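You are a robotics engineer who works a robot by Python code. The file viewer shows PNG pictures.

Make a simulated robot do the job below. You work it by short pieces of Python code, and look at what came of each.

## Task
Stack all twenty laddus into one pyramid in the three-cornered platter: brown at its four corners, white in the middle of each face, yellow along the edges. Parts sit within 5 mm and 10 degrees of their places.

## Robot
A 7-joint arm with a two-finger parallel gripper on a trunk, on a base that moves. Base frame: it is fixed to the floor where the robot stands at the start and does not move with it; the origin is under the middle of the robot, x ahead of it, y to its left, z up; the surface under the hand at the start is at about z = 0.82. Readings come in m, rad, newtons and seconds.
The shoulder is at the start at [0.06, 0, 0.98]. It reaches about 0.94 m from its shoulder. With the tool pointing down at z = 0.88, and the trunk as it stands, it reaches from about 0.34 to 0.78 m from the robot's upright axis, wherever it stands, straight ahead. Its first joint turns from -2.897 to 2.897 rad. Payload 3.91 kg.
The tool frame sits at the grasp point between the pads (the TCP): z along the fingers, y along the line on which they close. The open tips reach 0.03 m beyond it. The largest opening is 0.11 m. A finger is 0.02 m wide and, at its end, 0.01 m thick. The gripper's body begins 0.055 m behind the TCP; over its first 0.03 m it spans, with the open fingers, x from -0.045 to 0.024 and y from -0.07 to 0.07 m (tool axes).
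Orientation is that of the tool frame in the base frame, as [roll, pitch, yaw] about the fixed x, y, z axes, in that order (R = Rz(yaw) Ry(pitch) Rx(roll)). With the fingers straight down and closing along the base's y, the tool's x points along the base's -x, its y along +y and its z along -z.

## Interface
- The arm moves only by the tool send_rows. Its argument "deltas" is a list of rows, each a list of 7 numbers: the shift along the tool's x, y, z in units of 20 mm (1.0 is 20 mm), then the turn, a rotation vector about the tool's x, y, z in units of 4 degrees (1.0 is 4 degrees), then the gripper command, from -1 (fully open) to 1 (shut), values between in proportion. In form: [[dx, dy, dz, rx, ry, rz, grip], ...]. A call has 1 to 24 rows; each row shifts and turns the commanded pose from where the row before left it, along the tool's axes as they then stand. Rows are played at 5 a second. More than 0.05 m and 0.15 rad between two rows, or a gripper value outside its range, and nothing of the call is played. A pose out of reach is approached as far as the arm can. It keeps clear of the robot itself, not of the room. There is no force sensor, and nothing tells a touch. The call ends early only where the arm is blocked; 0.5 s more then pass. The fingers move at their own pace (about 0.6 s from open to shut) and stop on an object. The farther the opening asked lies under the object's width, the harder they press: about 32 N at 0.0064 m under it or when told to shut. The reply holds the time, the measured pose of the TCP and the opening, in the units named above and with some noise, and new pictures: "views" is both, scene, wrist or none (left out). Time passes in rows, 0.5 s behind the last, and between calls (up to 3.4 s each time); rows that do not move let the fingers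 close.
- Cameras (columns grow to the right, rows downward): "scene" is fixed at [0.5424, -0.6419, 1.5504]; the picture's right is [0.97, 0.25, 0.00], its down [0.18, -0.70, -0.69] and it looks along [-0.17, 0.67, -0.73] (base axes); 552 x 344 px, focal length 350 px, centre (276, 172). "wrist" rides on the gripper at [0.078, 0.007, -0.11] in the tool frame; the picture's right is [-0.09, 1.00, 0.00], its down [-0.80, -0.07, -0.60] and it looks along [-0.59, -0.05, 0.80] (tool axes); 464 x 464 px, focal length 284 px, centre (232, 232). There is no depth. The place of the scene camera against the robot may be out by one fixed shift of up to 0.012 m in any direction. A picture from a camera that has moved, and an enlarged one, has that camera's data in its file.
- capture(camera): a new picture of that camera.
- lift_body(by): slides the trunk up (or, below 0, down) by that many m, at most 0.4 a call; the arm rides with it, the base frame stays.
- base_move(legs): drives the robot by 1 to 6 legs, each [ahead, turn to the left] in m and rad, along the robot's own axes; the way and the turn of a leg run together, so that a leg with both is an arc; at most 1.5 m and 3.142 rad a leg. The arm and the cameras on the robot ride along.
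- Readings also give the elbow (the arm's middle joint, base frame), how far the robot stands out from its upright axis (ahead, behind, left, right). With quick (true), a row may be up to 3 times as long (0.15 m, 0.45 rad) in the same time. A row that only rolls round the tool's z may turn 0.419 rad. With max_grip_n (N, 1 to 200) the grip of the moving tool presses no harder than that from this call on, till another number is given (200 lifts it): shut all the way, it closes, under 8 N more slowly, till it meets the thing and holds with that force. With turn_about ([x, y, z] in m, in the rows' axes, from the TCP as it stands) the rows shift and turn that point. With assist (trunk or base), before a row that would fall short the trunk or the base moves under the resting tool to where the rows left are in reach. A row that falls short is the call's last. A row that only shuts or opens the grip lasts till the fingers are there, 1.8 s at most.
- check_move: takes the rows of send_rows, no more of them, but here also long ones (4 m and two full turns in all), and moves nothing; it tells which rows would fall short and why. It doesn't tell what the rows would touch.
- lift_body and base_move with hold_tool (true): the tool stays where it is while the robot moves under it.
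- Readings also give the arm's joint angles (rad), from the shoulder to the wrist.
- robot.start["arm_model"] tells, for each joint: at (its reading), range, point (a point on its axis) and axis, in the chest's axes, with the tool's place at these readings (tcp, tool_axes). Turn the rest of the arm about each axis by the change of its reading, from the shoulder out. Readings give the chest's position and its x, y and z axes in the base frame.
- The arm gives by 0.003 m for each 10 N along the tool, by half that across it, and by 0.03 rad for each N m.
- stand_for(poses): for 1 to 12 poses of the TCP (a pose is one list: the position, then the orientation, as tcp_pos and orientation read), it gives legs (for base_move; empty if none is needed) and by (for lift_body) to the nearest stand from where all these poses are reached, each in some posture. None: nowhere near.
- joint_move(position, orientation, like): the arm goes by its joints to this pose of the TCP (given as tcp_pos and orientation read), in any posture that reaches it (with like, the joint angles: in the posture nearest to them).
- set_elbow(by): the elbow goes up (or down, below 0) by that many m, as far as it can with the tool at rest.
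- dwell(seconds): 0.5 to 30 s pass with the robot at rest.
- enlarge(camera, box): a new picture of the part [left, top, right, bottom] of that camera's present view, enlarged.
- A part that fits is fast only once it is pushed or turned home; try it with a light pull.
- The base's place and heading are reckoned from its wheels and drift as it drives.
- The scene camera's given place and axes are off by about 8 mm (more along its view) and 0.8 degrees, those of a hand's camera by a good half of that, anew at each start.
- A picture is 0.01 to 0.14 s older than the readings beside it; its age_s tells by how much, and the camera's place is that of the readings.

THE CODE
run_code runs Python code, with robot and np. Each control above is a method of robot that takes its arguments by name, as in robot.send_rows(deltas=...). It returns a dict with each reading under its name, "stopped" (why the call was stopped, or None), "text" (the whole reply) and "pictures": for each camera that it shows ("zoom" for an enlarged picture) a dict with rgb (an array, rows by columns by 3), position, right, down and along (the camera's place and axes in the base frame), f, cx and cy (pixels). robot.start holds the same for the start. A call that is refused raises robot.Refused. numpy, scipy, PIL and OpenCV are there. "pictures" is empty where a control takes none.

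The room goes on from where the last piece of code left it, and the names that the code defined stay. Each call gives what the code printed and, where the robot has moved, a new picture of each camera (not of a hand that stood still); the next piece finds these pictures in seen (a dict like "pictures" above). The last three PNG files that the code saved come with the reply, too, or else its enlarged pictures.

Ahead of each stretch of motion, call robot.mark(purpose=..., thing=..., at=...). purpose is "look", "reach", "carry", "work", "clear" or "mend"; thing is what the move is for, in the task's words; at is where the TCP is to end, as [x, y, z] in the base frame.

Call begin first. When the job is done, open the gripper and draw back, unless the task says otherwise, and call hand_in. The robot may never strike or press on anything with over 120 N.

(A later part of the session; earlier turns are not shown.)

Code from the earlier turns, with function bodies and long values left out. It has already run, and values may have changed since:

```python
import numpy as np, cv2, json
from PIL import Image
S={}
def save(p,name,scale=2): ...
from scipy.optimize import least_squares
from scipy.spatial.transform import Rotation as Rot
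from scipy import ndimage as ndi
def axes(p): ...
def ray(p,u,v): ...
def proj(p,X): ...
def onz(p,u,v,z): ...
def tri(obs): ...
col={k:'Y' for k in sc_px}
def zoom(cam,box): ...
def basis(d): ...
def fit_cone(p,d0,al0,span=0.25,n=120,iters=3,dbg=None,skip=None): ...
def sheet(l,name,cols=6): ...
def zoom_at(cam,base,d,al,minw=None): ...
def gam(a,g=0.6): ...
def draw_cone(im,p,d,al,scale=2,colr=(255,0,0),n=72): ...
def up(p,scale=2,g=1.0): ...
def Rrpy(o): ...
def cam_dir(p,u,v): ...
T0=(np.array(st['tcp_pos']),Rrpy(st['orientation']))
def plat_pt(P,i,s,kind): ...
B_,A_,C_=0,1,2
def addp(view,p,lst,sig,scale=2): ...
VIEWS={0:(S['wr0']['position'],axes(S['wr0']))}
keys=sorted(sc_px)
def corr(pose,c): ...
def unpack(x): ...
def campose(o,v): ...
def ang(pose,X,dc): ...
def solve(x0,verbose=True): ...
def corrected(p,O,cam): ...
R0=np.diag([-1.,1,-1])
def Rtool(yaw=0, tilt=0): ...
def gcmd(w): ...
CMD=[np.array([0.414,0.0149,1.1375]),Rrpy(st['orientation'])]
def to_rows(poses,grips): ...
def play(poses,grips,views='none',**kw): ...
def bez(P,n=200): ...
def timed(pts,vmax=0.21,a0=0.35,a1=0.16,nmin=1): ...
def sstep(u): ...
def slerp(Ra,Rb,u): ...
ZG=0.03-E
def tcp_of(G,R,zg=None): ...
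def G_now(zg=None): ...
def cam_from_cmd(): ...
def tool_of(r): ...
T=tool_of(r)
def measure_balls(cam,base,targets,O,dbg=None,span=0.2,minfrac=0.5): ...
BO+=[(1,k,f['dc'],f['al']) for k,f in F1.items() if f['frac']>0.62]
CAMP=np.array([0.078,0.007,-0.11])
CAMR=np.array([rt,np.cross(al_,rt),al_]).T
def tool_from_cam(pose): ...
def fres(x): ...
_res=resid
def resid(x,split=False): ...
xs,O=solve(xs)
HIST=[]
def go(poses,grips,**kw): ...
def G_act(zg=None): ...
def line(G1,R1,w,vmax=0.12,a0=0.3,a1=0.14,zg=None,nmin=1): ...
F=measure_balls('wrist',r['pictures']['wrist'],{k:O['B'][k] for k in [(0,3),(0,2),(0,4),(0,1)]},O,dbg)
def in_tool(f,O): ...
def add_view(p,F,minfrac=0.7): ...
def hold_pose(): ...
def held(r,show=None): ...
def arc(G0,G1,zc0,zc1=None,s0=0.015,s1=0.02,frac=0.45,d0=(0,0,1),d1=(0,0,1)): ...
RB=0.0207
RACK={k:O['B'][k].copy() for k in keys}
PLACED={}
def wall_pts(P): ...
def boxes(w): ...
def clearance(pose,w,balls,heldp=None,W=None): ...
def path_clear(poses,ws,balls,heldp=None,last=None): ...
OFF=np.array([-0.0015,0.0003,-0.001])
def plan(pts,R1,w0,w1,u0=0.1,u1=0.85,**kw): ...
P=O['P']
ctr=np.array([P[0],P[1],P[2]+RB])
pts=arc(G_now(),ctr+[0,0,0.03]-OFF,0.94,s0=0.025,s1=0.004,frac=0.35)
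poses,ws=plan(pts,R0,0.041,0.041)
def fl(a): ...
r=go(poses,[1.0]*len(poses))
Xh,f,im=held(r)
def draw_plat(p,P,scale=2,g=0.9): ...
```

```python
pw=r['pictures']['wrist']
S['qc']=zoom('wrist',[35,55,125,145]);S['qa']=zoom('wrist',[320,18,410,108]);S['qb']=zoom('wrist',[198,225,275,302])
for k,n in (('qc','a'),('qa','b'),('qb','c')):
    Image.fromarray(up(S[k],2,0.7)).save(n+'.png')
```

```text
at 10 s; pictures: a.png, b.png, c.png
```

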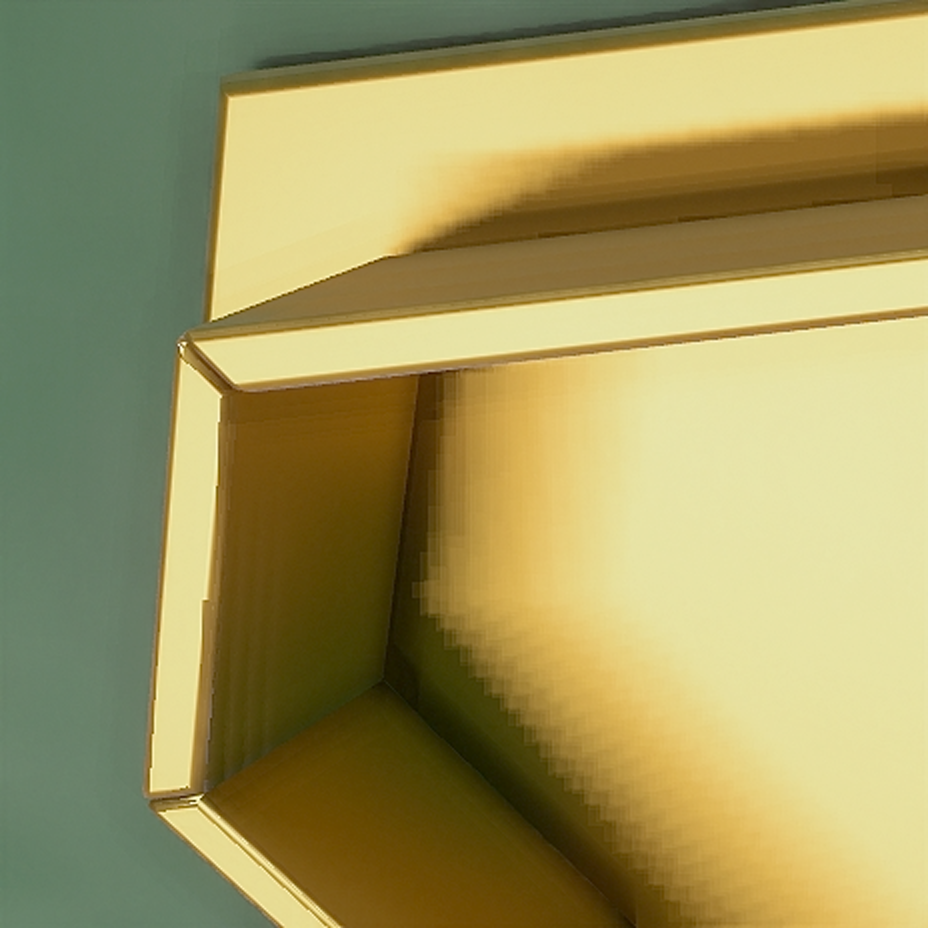

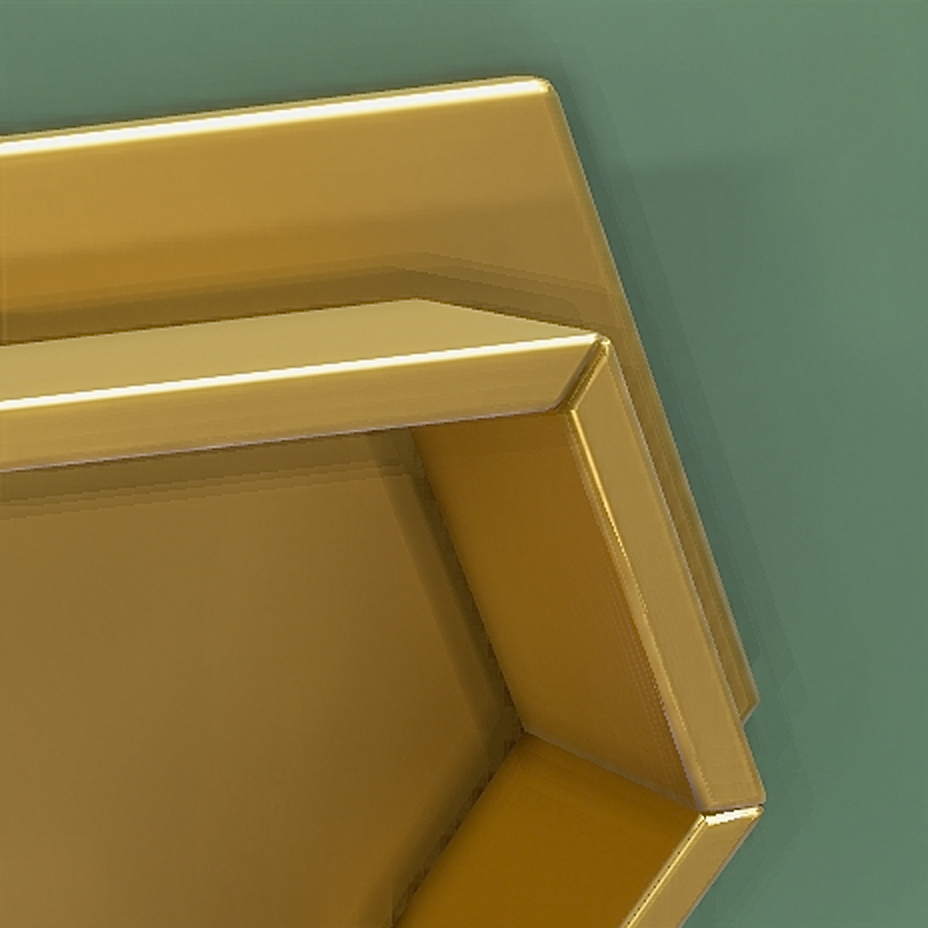

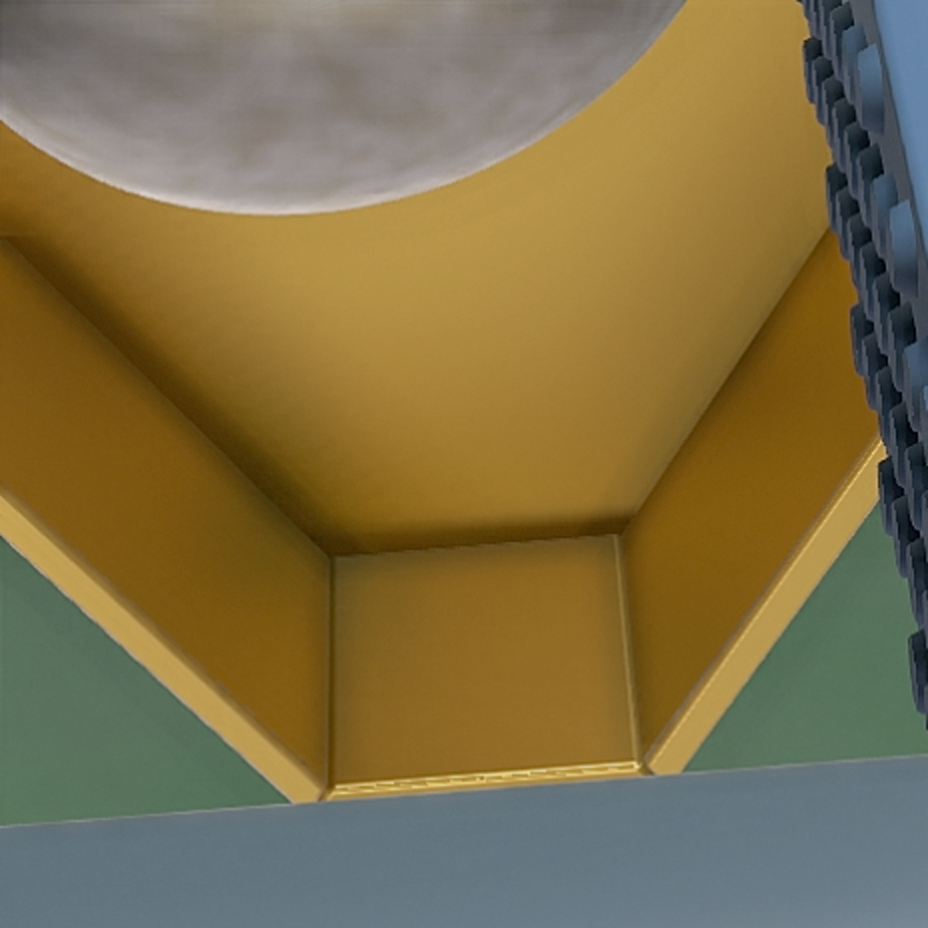

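```python
v=add_view(pw,{}); HIST[-1]['view']=v
addp(v,S['qc'],[(C_,-1,'ot',177,338),(C_,-1,'it',233,393),(C_,1,'ot',143,799),(C_,1,'it',208,795),(C_,1,'ib',384,680),(C_,-1,'ob',388,256),(C_,-1,'fb',222,91)],1.5)
addp(v,S['qa'],[(A_,1,'ot',607,335),(A_,1,'it',564,412),(A_,-1,'ot',768,805),(A_,-1,'it',700,811),(A_,-1,'ib',523,731),(A_,1,'ob',416,298),(A_,1,'fb',550,84),(A_,-1,'fb',761,701)],1.5)
addp(v,S['qb'],[(B_,-1,'ib',331,556),(B_,1,'ib',622,532),(B_,-1,'it',329,788),(B_,1,'it',641,763)],1.5)
# views as tool poses: mean of the reading and of the camera's given pose
samp=[(T0,(S['wr0']['position'],axes(S['wr0']))),(T,(S['wr1']['position'],axes(S['wr1'])))]+[(h['read'],(h['act'][0]+h['act'][1]@CAMP,h['act'][1]@CAMR)) for h in HIST]
cs_=np.array([t[1].T@(c[0]-t[0]) for t,c in samp]); print(cs_*1e3,cs_.mean(0)*1e3)
print(np.array([Rot.from_matrix(t[1].T@c[1]@CAMR.T).as_rotvec() for t,c in samp])*1e3)
CAMPg=cs_.mean(0)
def fuse(read,campose_):
    Rc=campose_[1]@CAMR.T; R=slerp(read[1],Rc,0.5); return 0.6*read[0]+0.4*(campose_[0]-Rc@CAMPg),R
TV={0:fuse(*samp[0]),1:fuse(*samp[1]),2:fuse(*samp[2]),3:fuse(*samp[4])}
for v in TV: VIEWS[v]=(TV[v][0]+TV[v][1]@CAMP,TV[v][1]@CAMR)
t0,t1=TV[0],TV[1]
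FS=[(cam_dir(S['zf'],511/2,630/2),t0[0]+t0[1]@[0,-0.0645,0.03]),(cam_dir(S['zf'],594/2,429/2),t0[0]+t0[1]@[0,0.056,0.03]),
    (cam_dir(S['sf1'],499/2,593/2),t1[0]+t1[1]@[0,-0.0365,0.03])]
def resid(x,split=False):
    R=_res(x,True); R['fw']=R['fw']*2; R['view']=R['view']*0.7
    R['r']=np.array([(x[12]-0.0206)/0.0002])
    return R if split else np.concatenate(list(R.values()))
xs,O=solve(xs); print(O['V'])
def CT(): return corr((CAMP,CAMR),O['cw'])
def tool_from_true(c):
    ct=CT(); R=c[1]@ct[1].T; return c[0]-R@ct[0],R
for v,cmd in((2,HIST[0]['cmd']),(3,HIST[2]['cmd'])):
    t=tool_from_true(campose(O,v)); print(v,(t[0]-cmd[0])*1e3,Rot.from_matrix(t[1]@cmd[1].T).as_rotvec()*1e3)
print(in_tool(f,O)*1e3, O['B'][(0,0)],O['B'][(3,4)])
```

```text
[[  79.2372    6.2009 -108.8728]
 [  79.1454    8.6581 -108.3243]
 [  78.9678    6.6585 -109.4686]
 [  78.7697    8.7571 -109.2862]
 [  79.1907    7.7568 -108.6296]] [  79.0621    7.6063 -108.9163]
[[-1.1458 -0.1058  0.1824]
 [-2.8862  0.3877  2.9029]
 [-1.5821  0.1624  2.421 ]
 [ 0.4546  1.2295  1.2762]
 [ 0.2011  1.2797  1.7498]]
{'prior': 1.09, 'view': 0.37, 'ball': 0.17, 'rad': 0.7, 'plat': 0.51, 'fw': 0.56, 'fs': 0.41, 'r': 0.89}
cs [-0.0033  0.0051  0.0032  0.0174 -0.0128  0.0002] [0.0016 0.0015 0.0014 0.0017 0.0019 0.0015]
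cw [ 0.0045 -0.0034  0.0045  0.0001  0.0014  0.0188] [0.0003 0.0003 0.0003 0.0017 0.0019 0.0015]
r 0.02078 4.313414862545478e-05 zb 0.8549 0.0005689442340768398
P [ 0.485   0.1384  0.8335 -0.0022  0.0581  0.0976  0.0028  0.0228  0.0089] 
  [0.0006 0.0005 0.0007 0.0016 0.0001 0.0002 0.0001 0.0002 0.0001]
{0: array([ 0.0001, -0.0001,  0.0001, -0.0005,  0.0006, -0.0012]), 1: array([ 0.0002,  0.    ,  0.0003, -0.0004,  0.0001,  0.0001]), 2: array([-0.0001, -0.0003, -0.    ,  0.0007, -0.0004, -0.    ]), 3: array([-0.0001,  0.0002, -0.0007,  0.0003, -0.0004,  0.0003])}
2 [-0.4789 -0.5294 -0.5613] [ 2.1506 -0.2267  2.1711]
3 [-0.8909 -0.4613  0.103 ] [1.3585 2.9378 2.1913]
[ 0.1331  0.1224 26.6342] [ 0.4437 -0.0734  0.8549] [ 0.6352 -0.3295  0.8549]
at 10 s; pictures: none, as the robot has not moved
```

```python
RB=0.0208
for k in RACK: RACK[k]=O['B'][k].copy()
def slots(P,p=None):
    px,py,z0,psi,a=P[:5]
    if p is None: p=0.0423
    hz=np.sqrt((2*RB)**2-p*p/3); out={}
    for L in range(4):
        n=4-L
        for i in range(n):
            for j in range(n-i):
                u=(i-(n-1)/3)*p*np.sqrt(.75); v=(j-(n-i-1)/2)*p
                out[f"{L}{'abcd'[i]}{j}"]=np.array([px+u*np.cos(psi)-v*np.sin(psi),py+u*np.sin(psi)+v*np.cos(psi),z0+RB+L*hz])
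    return out
SL=slots(O['P'])
for k,v in SL.items(): print(k,v)
OFF=np.array([-0.0008,-0.0005,0.0])
Xh=np.array([0.0001,0.0001,0.0265])
tcp_goal=SL['0b1']+[0,0,0.0003]-R0@Xh-OFF
poses,grips=line(tcp_goal+R0@[0,0,ZG],R0,0,vmax=0.08,a1=0.1)
r=go(poses,grips); Xh,f,im=held(r)
robot.mark(purpose='clear',thing='white laddu',at=fl(CMD[0]))
r=go(hold_pose(),[gcmd(0.054)]); Xh,f,im=held(r)
```

```text
0a0 [0.4483 0.075  0.8543]
0a1 [0.4484 0.1173 0.8543]
0a2 [0.4485 0.1596 0.8543]
0a3 [0.4486 0.2019 0.8543]
0b0 [0.485  0.0961 0.8543]
0b1 [0.485  0.1384 0.8543]
0b2 [0.4851 0.1807 0.8543]
0c0 [0.5216 0.1172 0.8543]
0c1 [0.5217 0.1595 0.8543]
0d0 [0.5583 0.1382 0.8543]
1a0 [0.4605 0.0961 0.888 ]
1a1 [0.4606 0.1384 0.888 ]
1a2 [0.4607 0.1807 0.888 ]
1b0 [0.4972 0.1172 0.888 ]
1b1 [0.4973 0.1595 0.888 ]
1c0 [0.5339 0.1383 0.888 ]
2a0 [0.4728 0.1173 0.9216]
2a1 [0.4729 0.1596 0.9216]
2b0 [0.5095 0.1383 0.9216]
3a0 [0.485  0.1384 0.9553]
t 11.6 rows 5 tcp [0.4849, 0.1387, 0.882] err mm [-1.  -0.1  0.9] mrad [1.6 0.  3.6] w 0.041 stopped None
   cam-based act-cmd mm [-1.1 -0.4 -0.7] mrad [1.7 2.9 1.1]
   held at [ 0.04  0.21 27.02] frac 0.8
t 12.2 rows 1 tcp [0.4855, 0.1389, 0.8822] err mm [-0.4  0.1  1.1] mrad [1.6 2.  3.6] w 0.0538 stopped None
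   cam-based act-cmd mm [-1.9 -0.6 -0.6] mrad [2.6 2.4 2.4]
   held at [ 0.01  0.38 26.46] frac 0.84
at 12 s; pictures: scene, wrist, 092_zoom.png, 094_zoom.png
```

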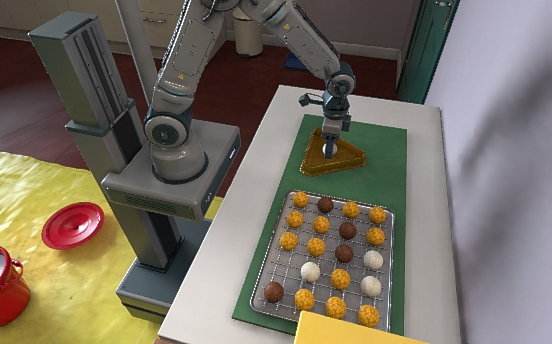

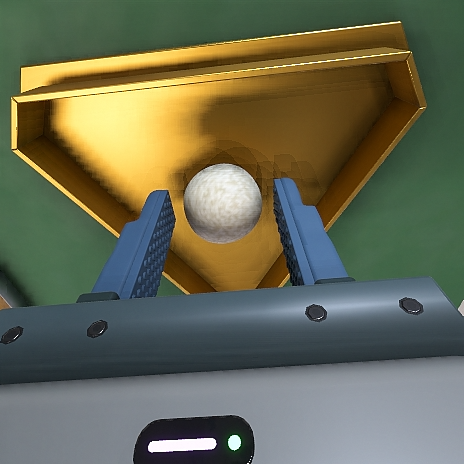

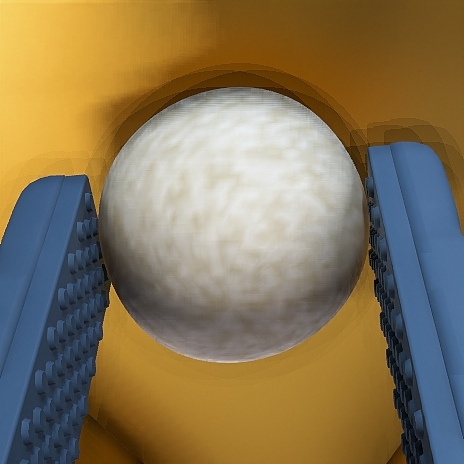

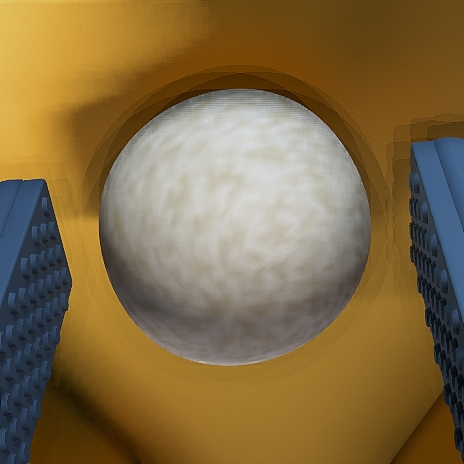

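```python
from matplotlib.path import Path as MPath
```

```text
Traceback (most recent call last):
  File "code21", line 2, in <module>
    from matplotlib.path import Path as MPath
ModuleNotFoundError: No module named 'matplotlib'
at 12 s; pictures: none, as the robot has not moved
```

```python
VS=[(i,s) for i in range(3) for s in (-1,1)]
FT=0.003
def plat_edges(P):
    ot=np.array([plat_pt(P,i,s,'ot') for i,s in VS]); ft=np.array([plat_pt(P,i,s,'fb') for i,s in VS])
    return dict(ot=ot,ft=ft,fb=ft-[0,0,FT],ob=np.array([plat_pt(P,i,s,'ob') for i,s in VS]))
def with_pose(p,pose):
    q=dict(p); q.update(position=pose[0],right=pose[1][:,0],down=pose[1][:,1],along=pose[1][:,2]); return q
def tiles_for(cam,base,pose,P,size):
    q=with_pose(base,pose); Ed=plat_edges(P); uv=proj(q,np.vstack(list(Ed.values())))
    H_,W_=base['rgb'].shape[:2]
    lo=np.maximum(uv.min(0)-10,0); hi=np.minimum(uv.max(0)+10,[W_,305 if cam=='wrist' else H_])
    sw=size; sh=size*H_/W_
    nx=int(np.ceil((hi[0]-lo[0])/sw)); ny=int(np.ceil((hi[1]-lo[1])/sh)); out=[]
    for a in range(nx):
        for b in range(ny):
            x=min(lo[0]+a*sw,W_-sw);y=min(lo[1]+b*sh,H_-sh); out.append(zoom(cam,[x,y,x+sw,y+sh]))
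    return out
def sil_points(tiles,pose,P,rng_m=0.003):
    Ed=plat_edges(P); obs=[]
    for z in tiles:
        q=with_pose(z,pose); rgb=cv2.GaussianBlur(z['rgb'].astype(np.float32),(0,0),0.8)
        g=(rgb[...,1]-rgb[...,0])/(rgb[...,1]+rgb[...,0]+8); bl=(rgb[...,2]-rgb[...,1])/(rgb[...,2]+rgb[...,1]+8)
        H_,W_=g.shape
        hulls=[cv2.convexHull(proj(q,np.vstack([Ed['ot'],Ed['ob']])).astype(np.float32)),cv2.convexHull(proj(q,np.vstack([Ed['ft'],Ed['fb']])).astype(np.float32))]
        cen=proj(q,Ed['ot'].mean(0))
        for kind in('ot','ft','fb'):
            V=Ed[kind]
            for j in range(6):
                a,b=V[j],V[(j+1)%6]; n=int(np.linalg.norm(b-a)/0.002)
                ua,ub=proj(q,a),proj(q,b); t=(ub-ua)/np.linalg.norm(ub-ua); nr=np.array([-t[1],t[0]])
                if nr@(ua-proj(q,V.mean(0)))<0: nr=-nr
                for u in np.linspace(0,1,n)[1:-1]:
                    X=a+(b-a)*u; c=proj(q,X); ppm=q['f']/((X-pose[0])@pose[1][:,2]); m=int(rng_m*ppm)+4
                    if not(m<c[0]<W_-m and m<c[1]<H_-m): continue
                    ct=c+nr*0.5
                    if any(cv2.pointPolygonTest(h,(float(ct[0]),float(ct[1])),False)>0 for h in hulls): continue
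                    ss=np.arange(-m,m+0.1,0.5); xy=c+ss[:,None]*nr
                    gv=ndi.map_coordinates(g,[xy[:,1]-0.5,xy[:,0]-0.5],order=1); bv=ndi.map_coordinates(bl,[xy[:,1]-0.5,xy[:,0]-0.5],order=1)
                    go_=np.median(gv[-6:])
                    if go_<0.1 or bv[-6:].mean()>-0.02: continue
                    gi=min(0.0,np.median(gv[:8])); thr=0.5*(go_+max(gi,-0.1))
                    idx=np.where(gv<thr)[0]
                    if len(idx)==0 or idx[-1]>len(ss)-5 or idx[-1]<5: continue
                    k=idx[-1]
                    if bv[k-5]>-0.1 or gv[max(k-9,0):k-2].min()>0.04: continue
                    s=ss[k]+0.5*(thr-gv[k])/(gv[k+1]-gv[k]); e=c+s*nr
                    obs.append((kind,j,cam_dir(q,*e)))
    return obs
def sil_res(obs,pose,P):
    Ed=plat_edges(P); out=np.zeros(len(obs))
    kj=np.array([('ot','ft','fb').index(k)*6+j for k,j,_ in obs]); D=np.array([d for _,_,d in obs])@pose[1].T
    for c in np.unique(kj):
        V=Ed[('ot','ft','fb')[c//6]]; a,b=V[c%6],V[(c%6+1)%6]; m=kj==c
        n=np.cross(D[m],b-a); n/=np.linalg.norm(n,axis=1,keepdims=True); out[m]=n@(a-pose[0])
    return out
def true_cam(tool):
    ct=CT(); return tool[0]+tool[1]@ct[0],tool[1]@ct[1]
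def pnp(r,guess=None,dbg=None,P=None,tiles=None):
    P=O['P'] if P is None else P
    base=r['pictures']['wrist']
    tool0=fuse(tool_of(r),(base['position'],axes(base))) if guess is None else guess
    def tool(x): return tool0[0]+x[:3],Rot.from_rotvec(x[3:6]).as_matrix()@tool0[1]
    if tiles is None: tiles=tiles_for('wrist',base,true_cam(tool0),P,155)
    x=np.zeros(6)
    for rng_m in(0.004,0.0015):
        obs=sil_points(tiles,true_cam(tool(x)),P,rng_m)
        fn=lambda x:np.r_[sil_res(obs,true_cam(tool(x)),P)/0.0003,x[:3]/0.002,x[3:]/0.0012]
        s=least_squares(fn,x,loss='soft_l1',f_scale=1,x_scale=1e-3); x=s.x
    e=sil_res(obs,true_cam(tool(x)),P); t=tool(x)
    cnt={}
    for (k,j,_),ee in zip(obs,e): cnt.setdefault(f'{k}{j}',[]).append(ee)
    print('   pnp act-cmd',((t[0]-CMD[0])*1e3).round(2),'mrad',(Rot.from_matrix(t[1]@CMD[1].T).as_rotvec()*1e3).round(1),'sd',(np.sqrt(np.diag(np.linalg.inv(s.jac.T@s.jac)))[:3]*1e3).round(2),{k:(len(v),round(float(np.median(v))*1e3,2)) for k,v in cnt.items()})
    if dbg:
        q=with_pose(base,true_cam(t)); im=draw_plat(q,P)
        for _,_,d in obs: cv2.circle(im,(int(2*(d[0]/d[2]*q['f']+q['cx'])),int(2*(d[1]/d[2]*q['f']+q['cy']))),1,(255,255,255),-1)
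        Image.fromarray(im[:640]).save(dbg)
    return t,obs,tiles
tp,obs,tl=pnp(r,dbg='a.png')
print('ball',tp[0]+tp[1]@Xh-SL['0b1'])
```

```text
pnp act-cmd [ 0.18 -0.63 -0.81] mrad [2.  3.3 2.5] sd [0.07 0.11 0.06] {'ot4': (10, 0.23), 'ot5': (39, -0.07), 'ft4': (5, 0.37), 'fb3': (80, -0.06), 'ot1': (34, -0.07), 'ot2': (10, 0.2), 'ft2': (6, 0.31)}
ball [ 0.001   0.0002 -0.0005]
at 12 s; pictures: a.png
```

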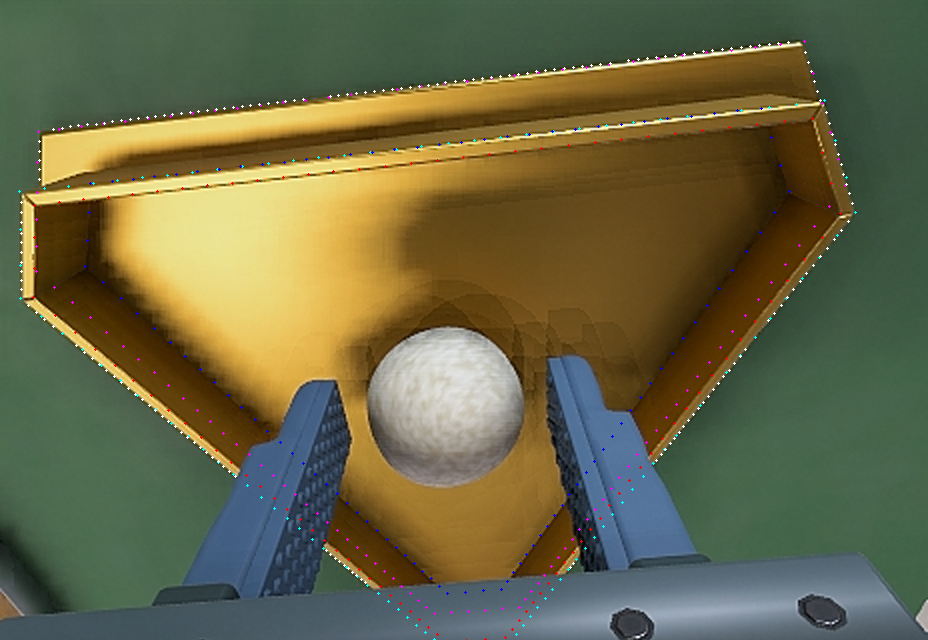

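```python
SP=np.array([0.,0.,0.,0.003])
def plat_edges(P):
    P1=np.array(P);P1[6]+=SP[0];P1[7]+=SP[1]; P2=np.array(P);P2[8]+=SP[2]
    ot=np.array([plat_pt(P1,i,s,'ot') for i,s in VS]); ft=np.array([plat_pt(P2,i,s,'fb') for i,s in VS])
    return dict(ot=ot,ft=ft,fb=ft-[0,0,SP[3]],ob=np.array([plat_pt(P1,i,s,'ob') for i,s in VS]))
sets=[(campose(O,0),[S['pc'],S['pa'],S['pb']]),(campose(O,3),[S['qc'],S['qa'],S['qb']]),(campose(O,'s'),[S['zp']])]
obsS=[sil_points(t,c,O['P'],0.002) for c,t in sets]
def report(obs,c):
    e=sil_res(obs,c,O['P']);cnt={}
    for (k,j,_),ee in zip(obs,e): cnt.setdefault(f'{k}{j}',[]).append(ee)
    print({k:(len(v),round(float(np.median(v))*1e3,2)) for k,v in cnt.items()})
for o,(c,t) in zip(obsS,sets): report(o,c)
def fn(x):
    SP[:]=x[:4]
    t=(tp[0]+x[4:7],Rot.from_rotvec(x[7:10]).as_matrix()@tp[1])
    return np.r_[np.concatenate([sil_res(o,c,O['P'])/0.0002 for o,(c,t_) in zip(obsS,sets)]),sil_res(obs,true_cam(t),O['P'])/0.0003,x[7:10]/0.0012]
s=least_squares(fn,np.r_[SP,np.zeros(6)],loss='soft_l1',x_scale=1e-3); fn(s.x); print(s.x*1e3)
for o,(c,t) in zip(obsS,sets): report(o,c)
tp,obs,tl=pnp(r,tiles=tl)
print('ball',(tp[0]+tp[1]@Xh-SL['0b1'])*1e3)
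```

```text
{'ft5': (46, -0.51), 'fb3': (69, -0.47), 'fb4': (15, -0.36), 'ot1': (34, -0.21), 'ot2': (2, -0.22), 'ft2': (15, -0.12), 'ot0': (10, -0.4), 'ot5': (3, -0.52), 'ft0': (3, -0.2)}
{'ot4': (10, -0.21), 'ot5': (14, -0.11), 'ft4': (5, -0.07), 'fb3': (20, -0.45), 'ot1': (12, -0.06), 'ot2': (1, -0.13), 'ft2': (15, -0.05)}
{'ot0': (7, -0.44), 'ot1': (78, -0.07), 'ot2': (10, -0.2), 'ot3': (9, -0.63), 'ft0': (15, -0.6), 'ft1': (4, 0.19), 'ft2': (2, 0.07), 'ft3': (83, -0.66), 'fb0': (15, -0.83), 'fb4': (15, -0.05), 'fb5': (83, -0.39)}
[ 0.4787 -0.3623  0.5209  2.883  -0.4849  0.0563  0.5275  0.0807  0.4853 -0.1662]
{'ft5': (46, 0.01), 'fb3': (69, 0.02), 'fb4': (15, 0.14), 'ot1': (34, 0.02), 'ot2': (2, 0.12), 'ft2': (15, 0.37), 'ot0': (10, -0.19), 'ot5': (3, -0.08), 'ft0': (3, 0.24)}
{'ot4': (10, 0.08), 'ot5': (14, 0.08), 'ft4': (5, 0.41), 'fb3': (20, 0.06), 'ot1': (12, 0.17), 'ot2': (1, 0.21), 'ft2': (15, 0.44)}
{'ot0': (7, 0.01), 'ot1': (78, 0.0), 'ot2': (10, -0.17), 'ot3': (9, -0.22), 'ft0': (15, -0.08), 'ft1': (4, 0.56), 'ft2': (2, 0.41), 'ft3': (83, -0.14), 'fb0': (15, -0.3), 'fb4': (15, 0.29), 'fb5': (83, -0.08)}
   pnp act-cmd [-0.34 -0.58 -0.27] mrad [2.1 3.1 2.4] sd [0.07 0.1  0.06] {'ot4': (10, 0.04), 'ot5': (39, -0.04), 'ft4': (5, 0.41), 'fb3': (81, -0.03), 'ot1': (36, -0.03), 'ot2': (10, 0.02), 'ft2': (5, 0.31)}
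ball [0.4644 0.2541 0.0653]
at 12 s; pictures: none, as the robot has not moved
```

```python
NAME={'Y':'yellow laddu','W':'white laddu','B':'brown laddu'}
PLACED['0b1']=tp[0]+tp[1]@Xh
OFF=np.array([-0.0005,-0.0005,-0.0003])
WO=0.054
def allballs(): return list(RACK.values())+list(PLACED.values())
def top_z(): return max([0.8549]+[b[2] for b in PLACED.values()])
def plan_fetch(k,R,xh=(0,0,ZG),zc0=None,s0=0.02,d0=(0,0,1),d1=(0,0,1),u0=0.18,u1=0.8,w0=None,w1=WO):
    G1=RACK[k]-R@np.array(xh)-OFF+R@[0,0,ZG]; G0=G_now()
    zc0=max(top_z(),G0[2])+0.058 if zc0 is None else zc0
    pts=arc(G0,G1,zc0,max(0.917,0.5*(0.917+zc0)),s0=s0,s1=0.02,frac=0.4,d0=d0,d1=d1)
    poses,ws=plan(pts,R,WO if w0 is None else w0,w1,u0,u1,vmax=0.22,a0=0.35,a1=0.2)
    c=path_clear(poses,ws,allballs()); print('fetch',k,len(poses),'rows',c)
    return poses,ws,c
def rows_ok(poses):
    a=np.array(to_rows(poses,[0]*len(poses)))
    return np.linalg.norm(a[:,:3],axis=1).max()*0.02<0.0495 and np.linalg.norm(a[:,3:6],axis=1).max()*np.radians(4)<0.149 and len(poses)<=24
def fetch(k,R,minc=2.5,**kw):
    poses,ws,c=plan_fetch(k,R,**kw)
    assert min(v for v,_ in c.values())>minc and rows_ok(poses)
    robot.mark(purpose='reach',thing=NAME[col[k]],at=fl(poses[-1][0]))
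    r=go(poses,[gcmd(w) for w in ws]); assert not r['stopped']
    X,f,im=held(r); return r,X
def grab(k):
    r=go(hold_pose(),[1.0],max_grip_n=8); assert 0.039<r['gripper_width']<0.043
    del RACK[k]; X,f,im=held(r); return r,X
def plan_carry(goal,R,Xh,s1=0.004,zc1=None,d1=(0,0,1),u0=0.15,u1=0.85):
    G1=goal-R@Xh-OFF+R@[0,0,ZG]; G0=G_now()
    zc1=max(top_z()+0.072,G1[2]+0.04) if zc1 is None else zc1
    pts=arc(G0,G1,max(0.935,zc1-0.02),zc1,s0=0.022,s1=s1,frac=0.38,d1=d1)
    poses,ws=plan(pts,R,0.0416,0.0416,u0,u1,vmax=0.21,a0=0.3,a1=0.16)
    c=path_clear(poses,ws,allballs(),Xh); print('carry',len(poses),'rows',c)
    return poses,ws,c
def carry(k,goal,final,R,Xh,minc=2.5,**kw):
    poses,ws,c=plan_carry(goal,R,Xh,**kw)
    assert min(v for v,_ in c.values())>minc and rows_ok(poses)
    robot.mark(purpose='carry',thing=NAME[col[k]],at=fl(final-R@Xh))
    r=go(poses,[1.0]*len(poses)); assert not r['stopped']
    return r
r,X=fetch((0,0),R0)
```

```text
fetch (0, 0) 11 rows {'f-ball': (np.float64(5.6), 10), 'f-wall': (np.float64(20.3), 0)}
t 14.7 rows 11 tcp [0.4431, -0.0728, 0.8816] err mm [-1.1  0.1  0.4] mrad [1.6 2.  3.6] w 0.0538 stopped None
   cam-based act-cmd mm [ 0.7 -1.2 -0.9] mrad [1.3 2.  1.7]
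   held at [ 0.22  0.04 27.56] frac 0.71
at 15 s; pictures: scene, wrist, 103_zoom.png
```

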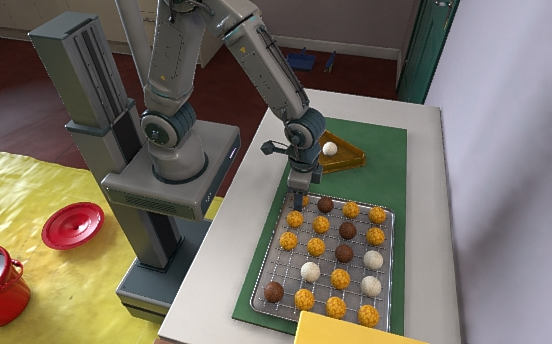

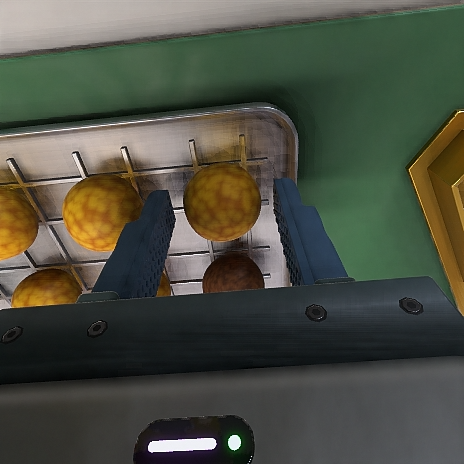

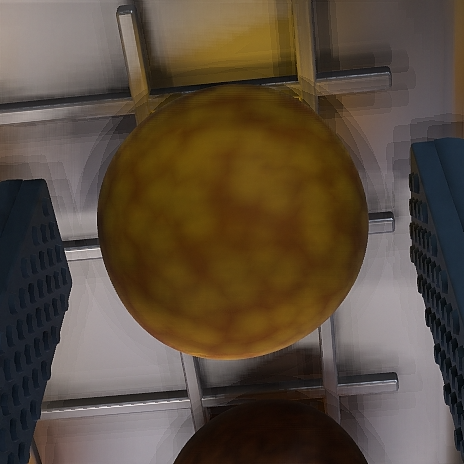

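```python
def on_ray(f,z):
    ct=CT(); d=ct[1]@f['dc']; return ct[0]+d*(z-ct[0][2])/d[2]
zkin=(CMD[1].T@(RACK[(0,0)]-CMD[0]-OFF))[2]
r,X=grab((0,0))
R=R0; goal=SL['0a1']
Xh=np.array([0.0005,0,0.0268])
r=carry((0,0),goal+[0,0,0.02],goal,R,Xh)
X,f,im=held(r); tp,obs,tl=pnp(r)
print(zkin,on_ray(f,0.0268)*1e3)
dbg=[];F=measure_balls('scene',robot.capture(camera='scene')['pictures']['scene'],{'0b1':PLACED['0b1'],'h':tp[0]+tp[1]@X},O,dbg,minfrac=0.2); sheet(dbg,'a.png',2)
```

```text
t 16.1 rows 1 tcp [0.4428, -0.0727, 0.8814] err mm [-1.4  0.2  0.2] mrad [3.6 0.  3.6] w 0.0409 stopped None
   cam-based act-cmd mm [-0.3  0.3 -1.3] mrad [2.7 0.6 1.8]
   held at [ 0.18  0.17 26.07] frac 0.72
carry 12 rows {'f-ball': (np.float64(10.7), 11), 'f-wall': (np.float64(19.0), 11), 'b-ball': (np.float64(5.6), 11), 'b-wall': (np.float64(7.2), 11)}
t 18.8 rows 12 tcp [0.4476, 0.1186, 0.901] err mm [-1.8  0.8 -0.4] mrad [3.6 0.  3.6] w 0.0409 stopped None
   cam-based act-cmd mm [-2.6  0.4 -1.5] mrad [2.4 2.4 2.9]
   held at [ 0.45  0.27 26.01] frac 0.72
   pnp act-cmd [-0.98 -0.15 -0.21] mrad [3.3 3.1 1.5] sd [0.1  0.13 0.08] {'ot4': (3, 0.02), 'ot5': (31, -0.03), 'ft4': (15, 0.08), 'ft5': (2, 0.25), 'fb3': (105, -0.06), 'ot1': (74, -0.04), 'ot2': (4, 0.06), 'ft2': (15, 0.28)}
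0.025999999999999985 [-0.0182  0.1993 26.8   ]
at 19 s; pictures: scene, wrist, a.png
```

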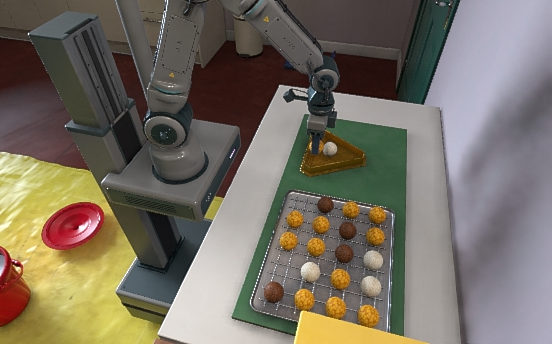

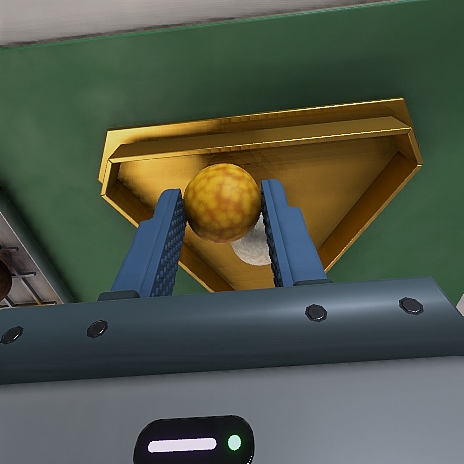

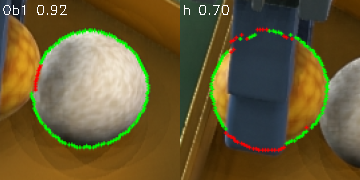

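```python
def scene_pos(f,z):
    c=campose(O,'s'); d=c[1]@f['dc']; return c[0]+d*(z-c[0][2])/d[2]
print('scene says b1',(scene_pos(F['0b1'],SL['0b1'][2])-SL['0b1'])*1e3)
def lower(goal,tp,Xh,vmax=0.06,a1=0.08):
    cur=tp[0]+tp[1]@Xh; d=goal-cur; print('   lower by',(d*1e3).round(1))
    G0=G_now(); pts=bez([G0,G0+d*[1,1,0.35],G0+d*[1,1,0.6],G0+d],40)
    poses,ws=plan(pts,CMD[1],0,0,vmax=vmax,a0=0.3,a1=a1)
    r=go(poses,[1.0]*len(poses)); assert not r['stopped']; return r
def release(k,w=WO):
    robot.mark(purpose='clear',thing=NAME[col[k]],at=fl(CMD[0]))
    return go(hold_pose(),[gcmd(w)])
def check_placed(r,tp,names,png='a.png'):
    base=r['pictures']['wrist']; c=true_cam(tp)
    O2=dict(O); g=(base['position'],axes(base)); O2['cw']=np.r_[g[1].T@(c[0]-g[0]),Rot.from_matrix(g[1].T@c[1]).as_rotvec()]
    dbg=[];F=measure_balls('wrist',base,{n:PLACED[n] for n in names},O2,dbg,span=0.15,minfrac=0.3)
    out={}
    for n,f in F.items():
        d=c[1]@f['dc']; X=c[0]+d*(SL[n][2]-c[0][2])/d[2]; Y=c[0]+d*RB/np.sin(f['al']); out[n]=(X,f['frac'])
        print('   wrist',n,((X-SL[n])*1e3).round(1)[:2],'size-based',((Y-SL[n])*1e3).round(1),round(f['frac'],2))
    if dbg and png: sheet(dbg,png,5)
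    return out
Xh=np.array([0.0004,0.0002,0.0261])
r=lower(goal+[0.0002,0,0.0004],tp,Xh)
X,f,im=held(r); tp,obs,tl=pnp(r); print((tp[0]+tp[1]@X-goal)*1e3)
r=release((0,0)); tp,obs,tl=pnp(r); PLACED['0a1']=goal.copy()
M=check_placed(r,tp,['0a1','0b1'])
```

```text
scene says b1 [0.4805 0.1148 0.    ]
   lower by [  0.7  -0.6 -20.4]
t 20.0 rows 4 tcp [0.4493, 0.1171, 0.8809] err mm [-0.7 -0.1 -0.1] mrad [3.6 0.  2.6] w 0.0409 stopped None
   cam-based act-cmd mm [-3.2  0.9 -0.8] mrad [4.5 0.1 2.2]
   held at [ 0.26  0.19 26.08] frac 0.57
   pnp act-cmd [-0.58 -0.48 -0.42] mrad [4.  2.8 1.3] sd [0.09 0.11 0.08] {'ot4': (4, 0.0), 'ot5': (17, -0.11), 'ft4': (15, 0.16), 'ft5': (1, 0.41), 'fb3': (99, -0.05), 'ot1': (47, -0.05), 'ot2': (10, 0.07), 'ft2': (9, 0.32)}
[ 0.7392 -0.3188  0.2128]
t 20.5 rows 1 tcp [0.4493, 0.117, 0.8804] err mm [-0.7 -0.2 -0.6] mrad [3.6 0.  2.6] w 0.054 stopped None
   cam-based act-cmd mm [-3.1  0.8 -1.3] mrad [4.6 0.9 2.2]
   pnp act-cmd [-0.55 -0.81 -0.77] mrad [4.  3.7 1.2] sd [0.09 0.11 0.08] {'ot4': (4, 0.01), 'ot5': (20, -0.09), 'ft4': (15, 0.15), 'ft5': (1, 0.41), 'fb3': (100, -0.05), 'ot1': (45, -0.05), 'ot2': (10, 0.06), 'ft2': (9, 0.31)}
   wrist 0a1 [ 0.9 -0.5] size-based [ 1.1 -0.5 -0.3] 0.6
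   wrist 0b1 [ 2.4 -0.6] size-based [ 8.  -0.1 -6.4] 0.55
at 21 s; pictures: scene, wrist, a.png
```

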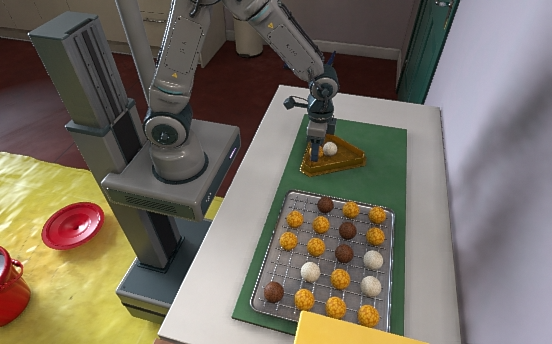

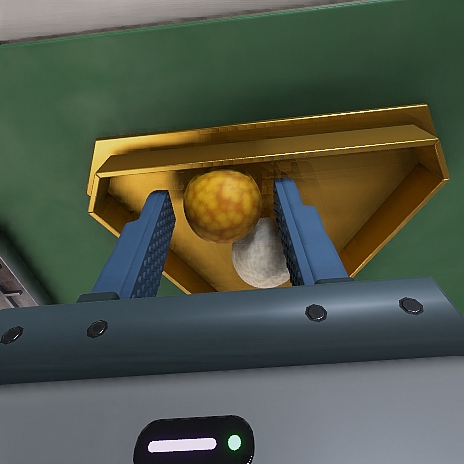

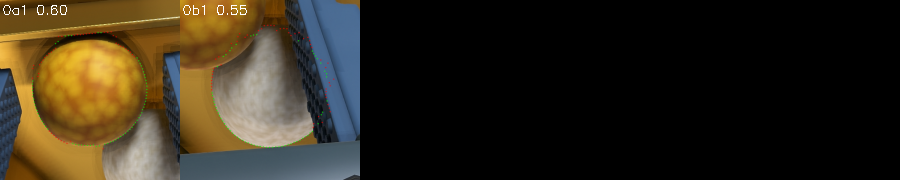

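```python
PLACED['0a1']=SL['0a1']+[0.0008,-0.0004,0]; PLACED['0b1']=SL['0b1']+[0.0005,0.0002,0]
def occluded(o,Q,spheres,tool,w):
    D=Q-o; L=np.linalg.norm(D,axis=1); D=D/L[:,None]; occ=np.zeros(len(Q),bool)
    for c in spheres:
        t=D@(c-o); dd=np.linalg.norm((c-o)-D*t[:,None],axis=1); occ|=(dd<RB+0.0012)&(t<L)
    if tool is not None:
        ol=tool[1].T@(o-tool[0]); Dl=D@tool[1]
        for lo,hi in boxes(w):
            t1=(lo-0.001-ol)/Dl;t2=(hi+0.001-ol)/Dl; tn=np.minimum(t1,t2).max(1);tf=np.maximum(t1,t2).min(1)
            occ|=(tn<tf)&(tf>0)&(tn<L+0.003)
    P=O['P']; zt=P[2]+P[7]; t=(zt-o[2])/D[:,2]; H=o+D*t[:,None]
    an=P[3]+np.arange(3)*2*np.pi/3; U=np.stack([np.cos(an),np.sin(an)],1); h=(H[:,:2]-P[:2])@U.T
    inplat=np.linalg.norm(Q[:,:2]-P[:2],axis=1)<0.11
    occ|=inplat&(t<L)&(((-h).max(1)>P[4]-0.001)|(h.max(1)>P[5]-0.001))
    return occ
def find_ball(cam,base,cpose,X,others,tool=None,w=WO,rng=0.004,dbg=None,label=''):
    X=np.array(X,float); o=cpose[0]; v=X-o; n=np.linalg.norm(v); dc=cpose[1].T@v/n
    if dc[2]<0.3: return None
    c=proj(with_pose(base,cpose),X); H_,W_=base['rgb'].shape[:2]
    if not(0<c[0]<W_ and 0<c[1]<H_): return None
    def outline(Y,m=144):
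        v=Y-o;n=np.linalg.norm(v);d=v/n;a,b=basis(d);th=np.linspace(0,2*np.pi,m,endpoint=False);al=np.arcsin((RB-0.00005)/n)
        return o+n*np.cos(al)*(np.cos(al)*d+np.sin(al)*(np.cos(th)[:,None]*a+np.sin(th)[:,None]*b))
    Q=outline(X); vis=~occluded(o,Q,others,tool,w)
    if vis.mean()<0.2: return None
    z=with_pose(zoom_at(cam,base,axes(base)@dc,RB/n),cpose)
    lab=cv2.GaussianBlur(cv2.cvtColor(gam(z['rgb'],0.7),cv2.COLOR_RGB2LAB).astype(np.float32),(0,0),1.0)*[0.6,1.5,1.5]
    gx=np.gradient(lab,axis=1);gy=np.gradient(lab,axis=0)
    def score(Y):
        uv=proj(z,outline(Y)); nr=np.roll(uv,-1,0)-np.roll(uv,1,0); nr=np.stack([-nr[:,1],nr[:,0]],1); nr/=np.linalg.norm(nr,axis=1,keepdims=True)
        uv=uv[vis];nr=nr[vis]; co=[uv[:,1]-0.5,uv[:,0]-0.5]
        gn=np.stack([ndi.map_coordinates(gx[...,k],co,order=1)*nr[:,0]+ndi.map_coordinates(gy[...,k],co,order=1)*nr[:,1] for k in range(3)],1)
        return np.tanh(np.linalg.norm(gn,axis=1)/5).mean()
    best=X
    for R_,st_ in((rng,0.0004),(0.0004,0.0001)):
        g=np.arange(-R_,R_+1e-9,st_); cand=[best+[a,b,0] for a in g for b in g]; sc_=[score(y) for y in cand]; best=cand[int(np.argmax(sc_))]
    if dbg is not None:
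        im=gam(z['rgb'],0.8).copy()
        for q,k in zip(proj(z,outline(best)),vis):
            if k: cv2.circle(im,(int(q[0]),int(q[1])),1,(0,255,0),-1)
        c=proj(z,best); rr=int(RB/n*z['f']*1.5); im=cv2.resize(cv2.getRectSubPix(im,(2*rr,2*rr),(float(c[0]),float(c[1]))),(180,180),interpolation=cv2.INTER_AREA)
        cv2.putText(im,f'{label} {max(sc_):.2f}',(2,14),0,0.45,(255,255,255),1); dbg.append(im)
    return best,max(sc_),vis.mean()
def survey(cam,names=None,tool=None,base=None,w=WO,extra=(),png='a.png',rng=0.004):
    base=robot.capture(camera=cam)['pictures'][cam] if base is None else base
    cpose=campose(O,'s') if cam=='scene' else true_cam(tool); dbg=[];out={}
    for n in (PLACED if names is None else names):
        res=find_ball(cam,base,cpose,PLACED[n],[b for m,b in PLACED.items() if m!=n]+list(extra),tool,w,rng,dbg,n)
        if res: out[n]=res; print('   ',cam,n,((res[0]-SL[n])*1e3).round(1),'score %.2f vis %.2f'%res[1:])
    if dbg and png: sheet(dbg,png,5)
    return out
M=survey('wrist',tool=tp,png='b.png')
Rm=Rtool(-60)
r,X=fetch((2,0),Rm,u0=0.12,u1=0.88)
M=survey('scene')
```

```text
wrist 0b1 [ 0.3 -0.1  0. ] score 0.88 vis 0.23
    wrist 0a1 [ 0.8 -0.4  0. ] score 0.76 vis 0.85
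fetch (2, 0) 12 rows {'f-ball': (np.float64(5.7), 0), 'f-wall': (np.float64(12.5), 0)}
Traceback (most recent call last):
  File "code27", line 55, in <module>
    r,X=fetch((2,0),Rm,u0=0.12,u1=0.88)
        ~~~~~^^^^^^^^^^^^^^^^^^^^^^^^^^
  File "code24", line 20, in fetch
    assert min(v for v,_ in c.values())>minc and rows_ok(poses)
           ^^^^^^^^^^^^^^^^^^^^^^^^^^^^^^^^^^^^^^^^^^^^^^^^^^^^
AssertionError
at 21 s; pictures: b.png
```

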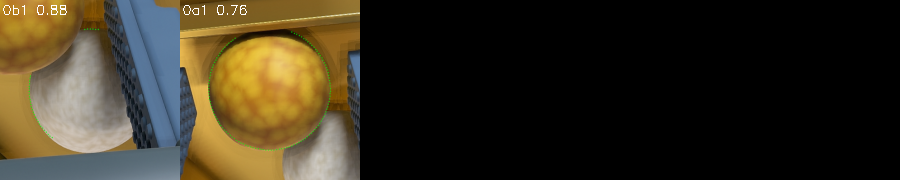

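```python
def ramp(u,b=0.2):
    u=np.clip(u,0,1); m=1/(1-b)
    return np.where(u<b,m*u*u/(2*b),np.where(u>1-b,1-m*(1-u)**2/(2*b),m*(u-b/2)))
def plan(pts,R1,w0,w1,u0=0.1,u1=0.85,vmax=0.21,a0=0.35,a1=0.16,nmin=1):
    s=np.r_[0,np.cumsum(np.linalg.norm(np.diff(pts,axis=0),axis=1))]; L=s[-1]
    th=np.linalg.norm(Rot.from_matrix(CMD[1].T@R1).as_rotvec())
    ss=np.linspace(0,L,2001); sm=(ss[1:]+ss[:-1])/2; U=ramp((ss/L-u0)/(u1-u0))
    v=np.minimum(vmax,np.minimum(np.sqrt(2*a0*sm),np.sqrt(2*a1*(L-sm))))
    dt=np.maximum(np.diff(ss)/v,np.diff(U)*th/0.72)
    t=np.r_[0,np.cumsum(dt)]; n=max(nmin,int(np.ceil(t[-1]/0.2)))
    si=np.interp(np.arange(1,n+1)/n*t[-1],t,ss); poses=[];ws=[]
    for x in si:
        g=np.array([np.interp(x,s,pts[:,i]) for i in range(3)]); u=float(ramp((x/L-u0)/(u1-u0)))
        R=slerp(CMD[1],R1,u); poses.append((tcp_of(g,R),R)); ws.append(w0+(w1-w0)*u)
    return poses,ws
r,X=fetch((2,0),Rm,u0=0.12,u1=0.88)
M=survey('scene')
```

```text
fetch (2, 0) 14 rows {'f-ball': (np.float64(5.7), 0), 'f-wall': (np.float64(12.5), 0)}
t 23.7 rows 14 tcp [0.5717, -0.0735, 0.8806] err mm [-0.3 -0.3 -0.6] mrad [ 2.3 -4.   3.6] w 0.054 stopped None
   cam-based act-cmd mm [-2.1 -0.  -0.4] mrad [ 0.9 -3.1  1.8]
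   held at [-0.59  0.82 26.2 ] frac 0.81
    scene 0b1 [ 0.5 -0.1  0. ] score 0.99 vis 0.88
    scene 0a1 [ 1.  -0.6  0. ] score 0.94 vis 1.00
at 24 s; pictures: scene, wrist, a.png
```

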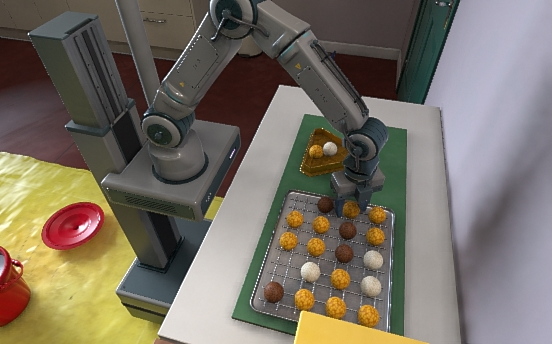

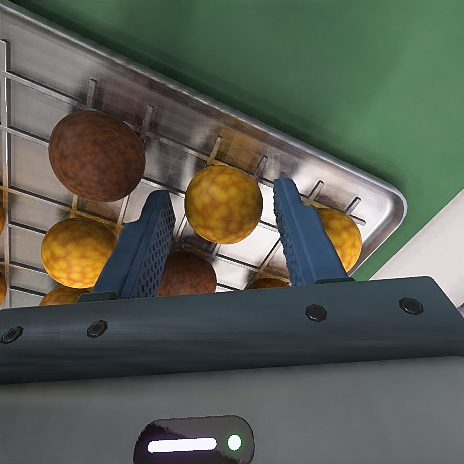

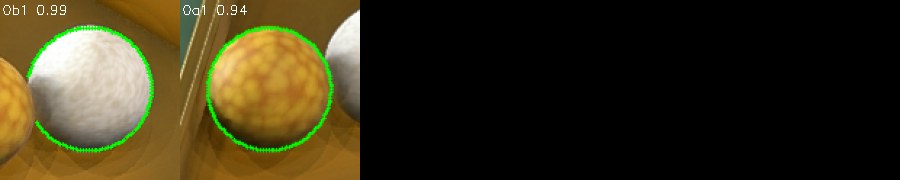

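```python
def update(M,minscore=0.7):
    for n,(X,s,v) in M.items():
        if s>minscore and v>0.3: PLACED[n]=X
update(M)
k=(2,0); r,X=grab(k); goal=SL['0b0']; Xh=np.array([X[0],0.0002,0.0262])
r=carry(k,goal+[0,0,0.02],goal,Rm,Xh)
X,f,im=held(r); tp,obs,tl=pnp(r,dbg='a.png'); print(on_ray(f,0.0262)*1e3)
M=survey('wrist',tool=tp,w=0.0416,extra=[tp[0]+tp[1]@X],png='b.png')
```

```text
t 25.1 rows 1 tcp [0.5716, -0.0732, 0.881] err mm [-0.4 -0.  -0.2] mrad [2.  0.5 1.6] w 0.041 stopped None
   cam-based act-cmd mm [-1.7  1.  -1.1] mrad [ 1.9 -1.   1.6]
   held at [-0.99  0.29 26.75] frac 0.72
carry 12 rows {'f-ball': (np.float64(8.7), 11), 'f-wall': (np.float64(18.9), 11), 'b-ball': (np.float64(4.1), 11), 'b-wall': (np.float64(7.2), 11)}
t 27.9 rows 12 tcp [0.4848, 0.0977, 0.9003] err mm [ 0.   0.3 -0.5] mrad [2.  0.5 1.6] w 0.041 stopped None
   cam-based act-cmd mm [-3.1 -0.2 -1.4] mrad [0.3 0.4 1.3]
   held at [-1.26  0.41 27.04] frac 0.61
   pnp act-cmd [-1.28 -0.66 -0.23] mrad [2.2 0.7 0.9] sd [0.1  0.13 0.08] {'ft3': (49, 0.01), 'ot3': (3, -0.18), 'ot4': (10, -0.13), 'ot5': (54, 0.04), 'ft4': (2, 0.32), 'ft1': (67, 0.04), 'ot0': (12, -0.25), 'ot1': (5, -0.19)}
[-0.757   0.4823 26.2   ]
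    wrist 0b1 [0.8 0.4 0. ] score 0.85 vis 1.00
    wrist 0a1 [ 1.2 -0.3  0. ] score 0.84 vis 0.94
at 28 s; pictures: scene, wrist, a.png, b.png
```

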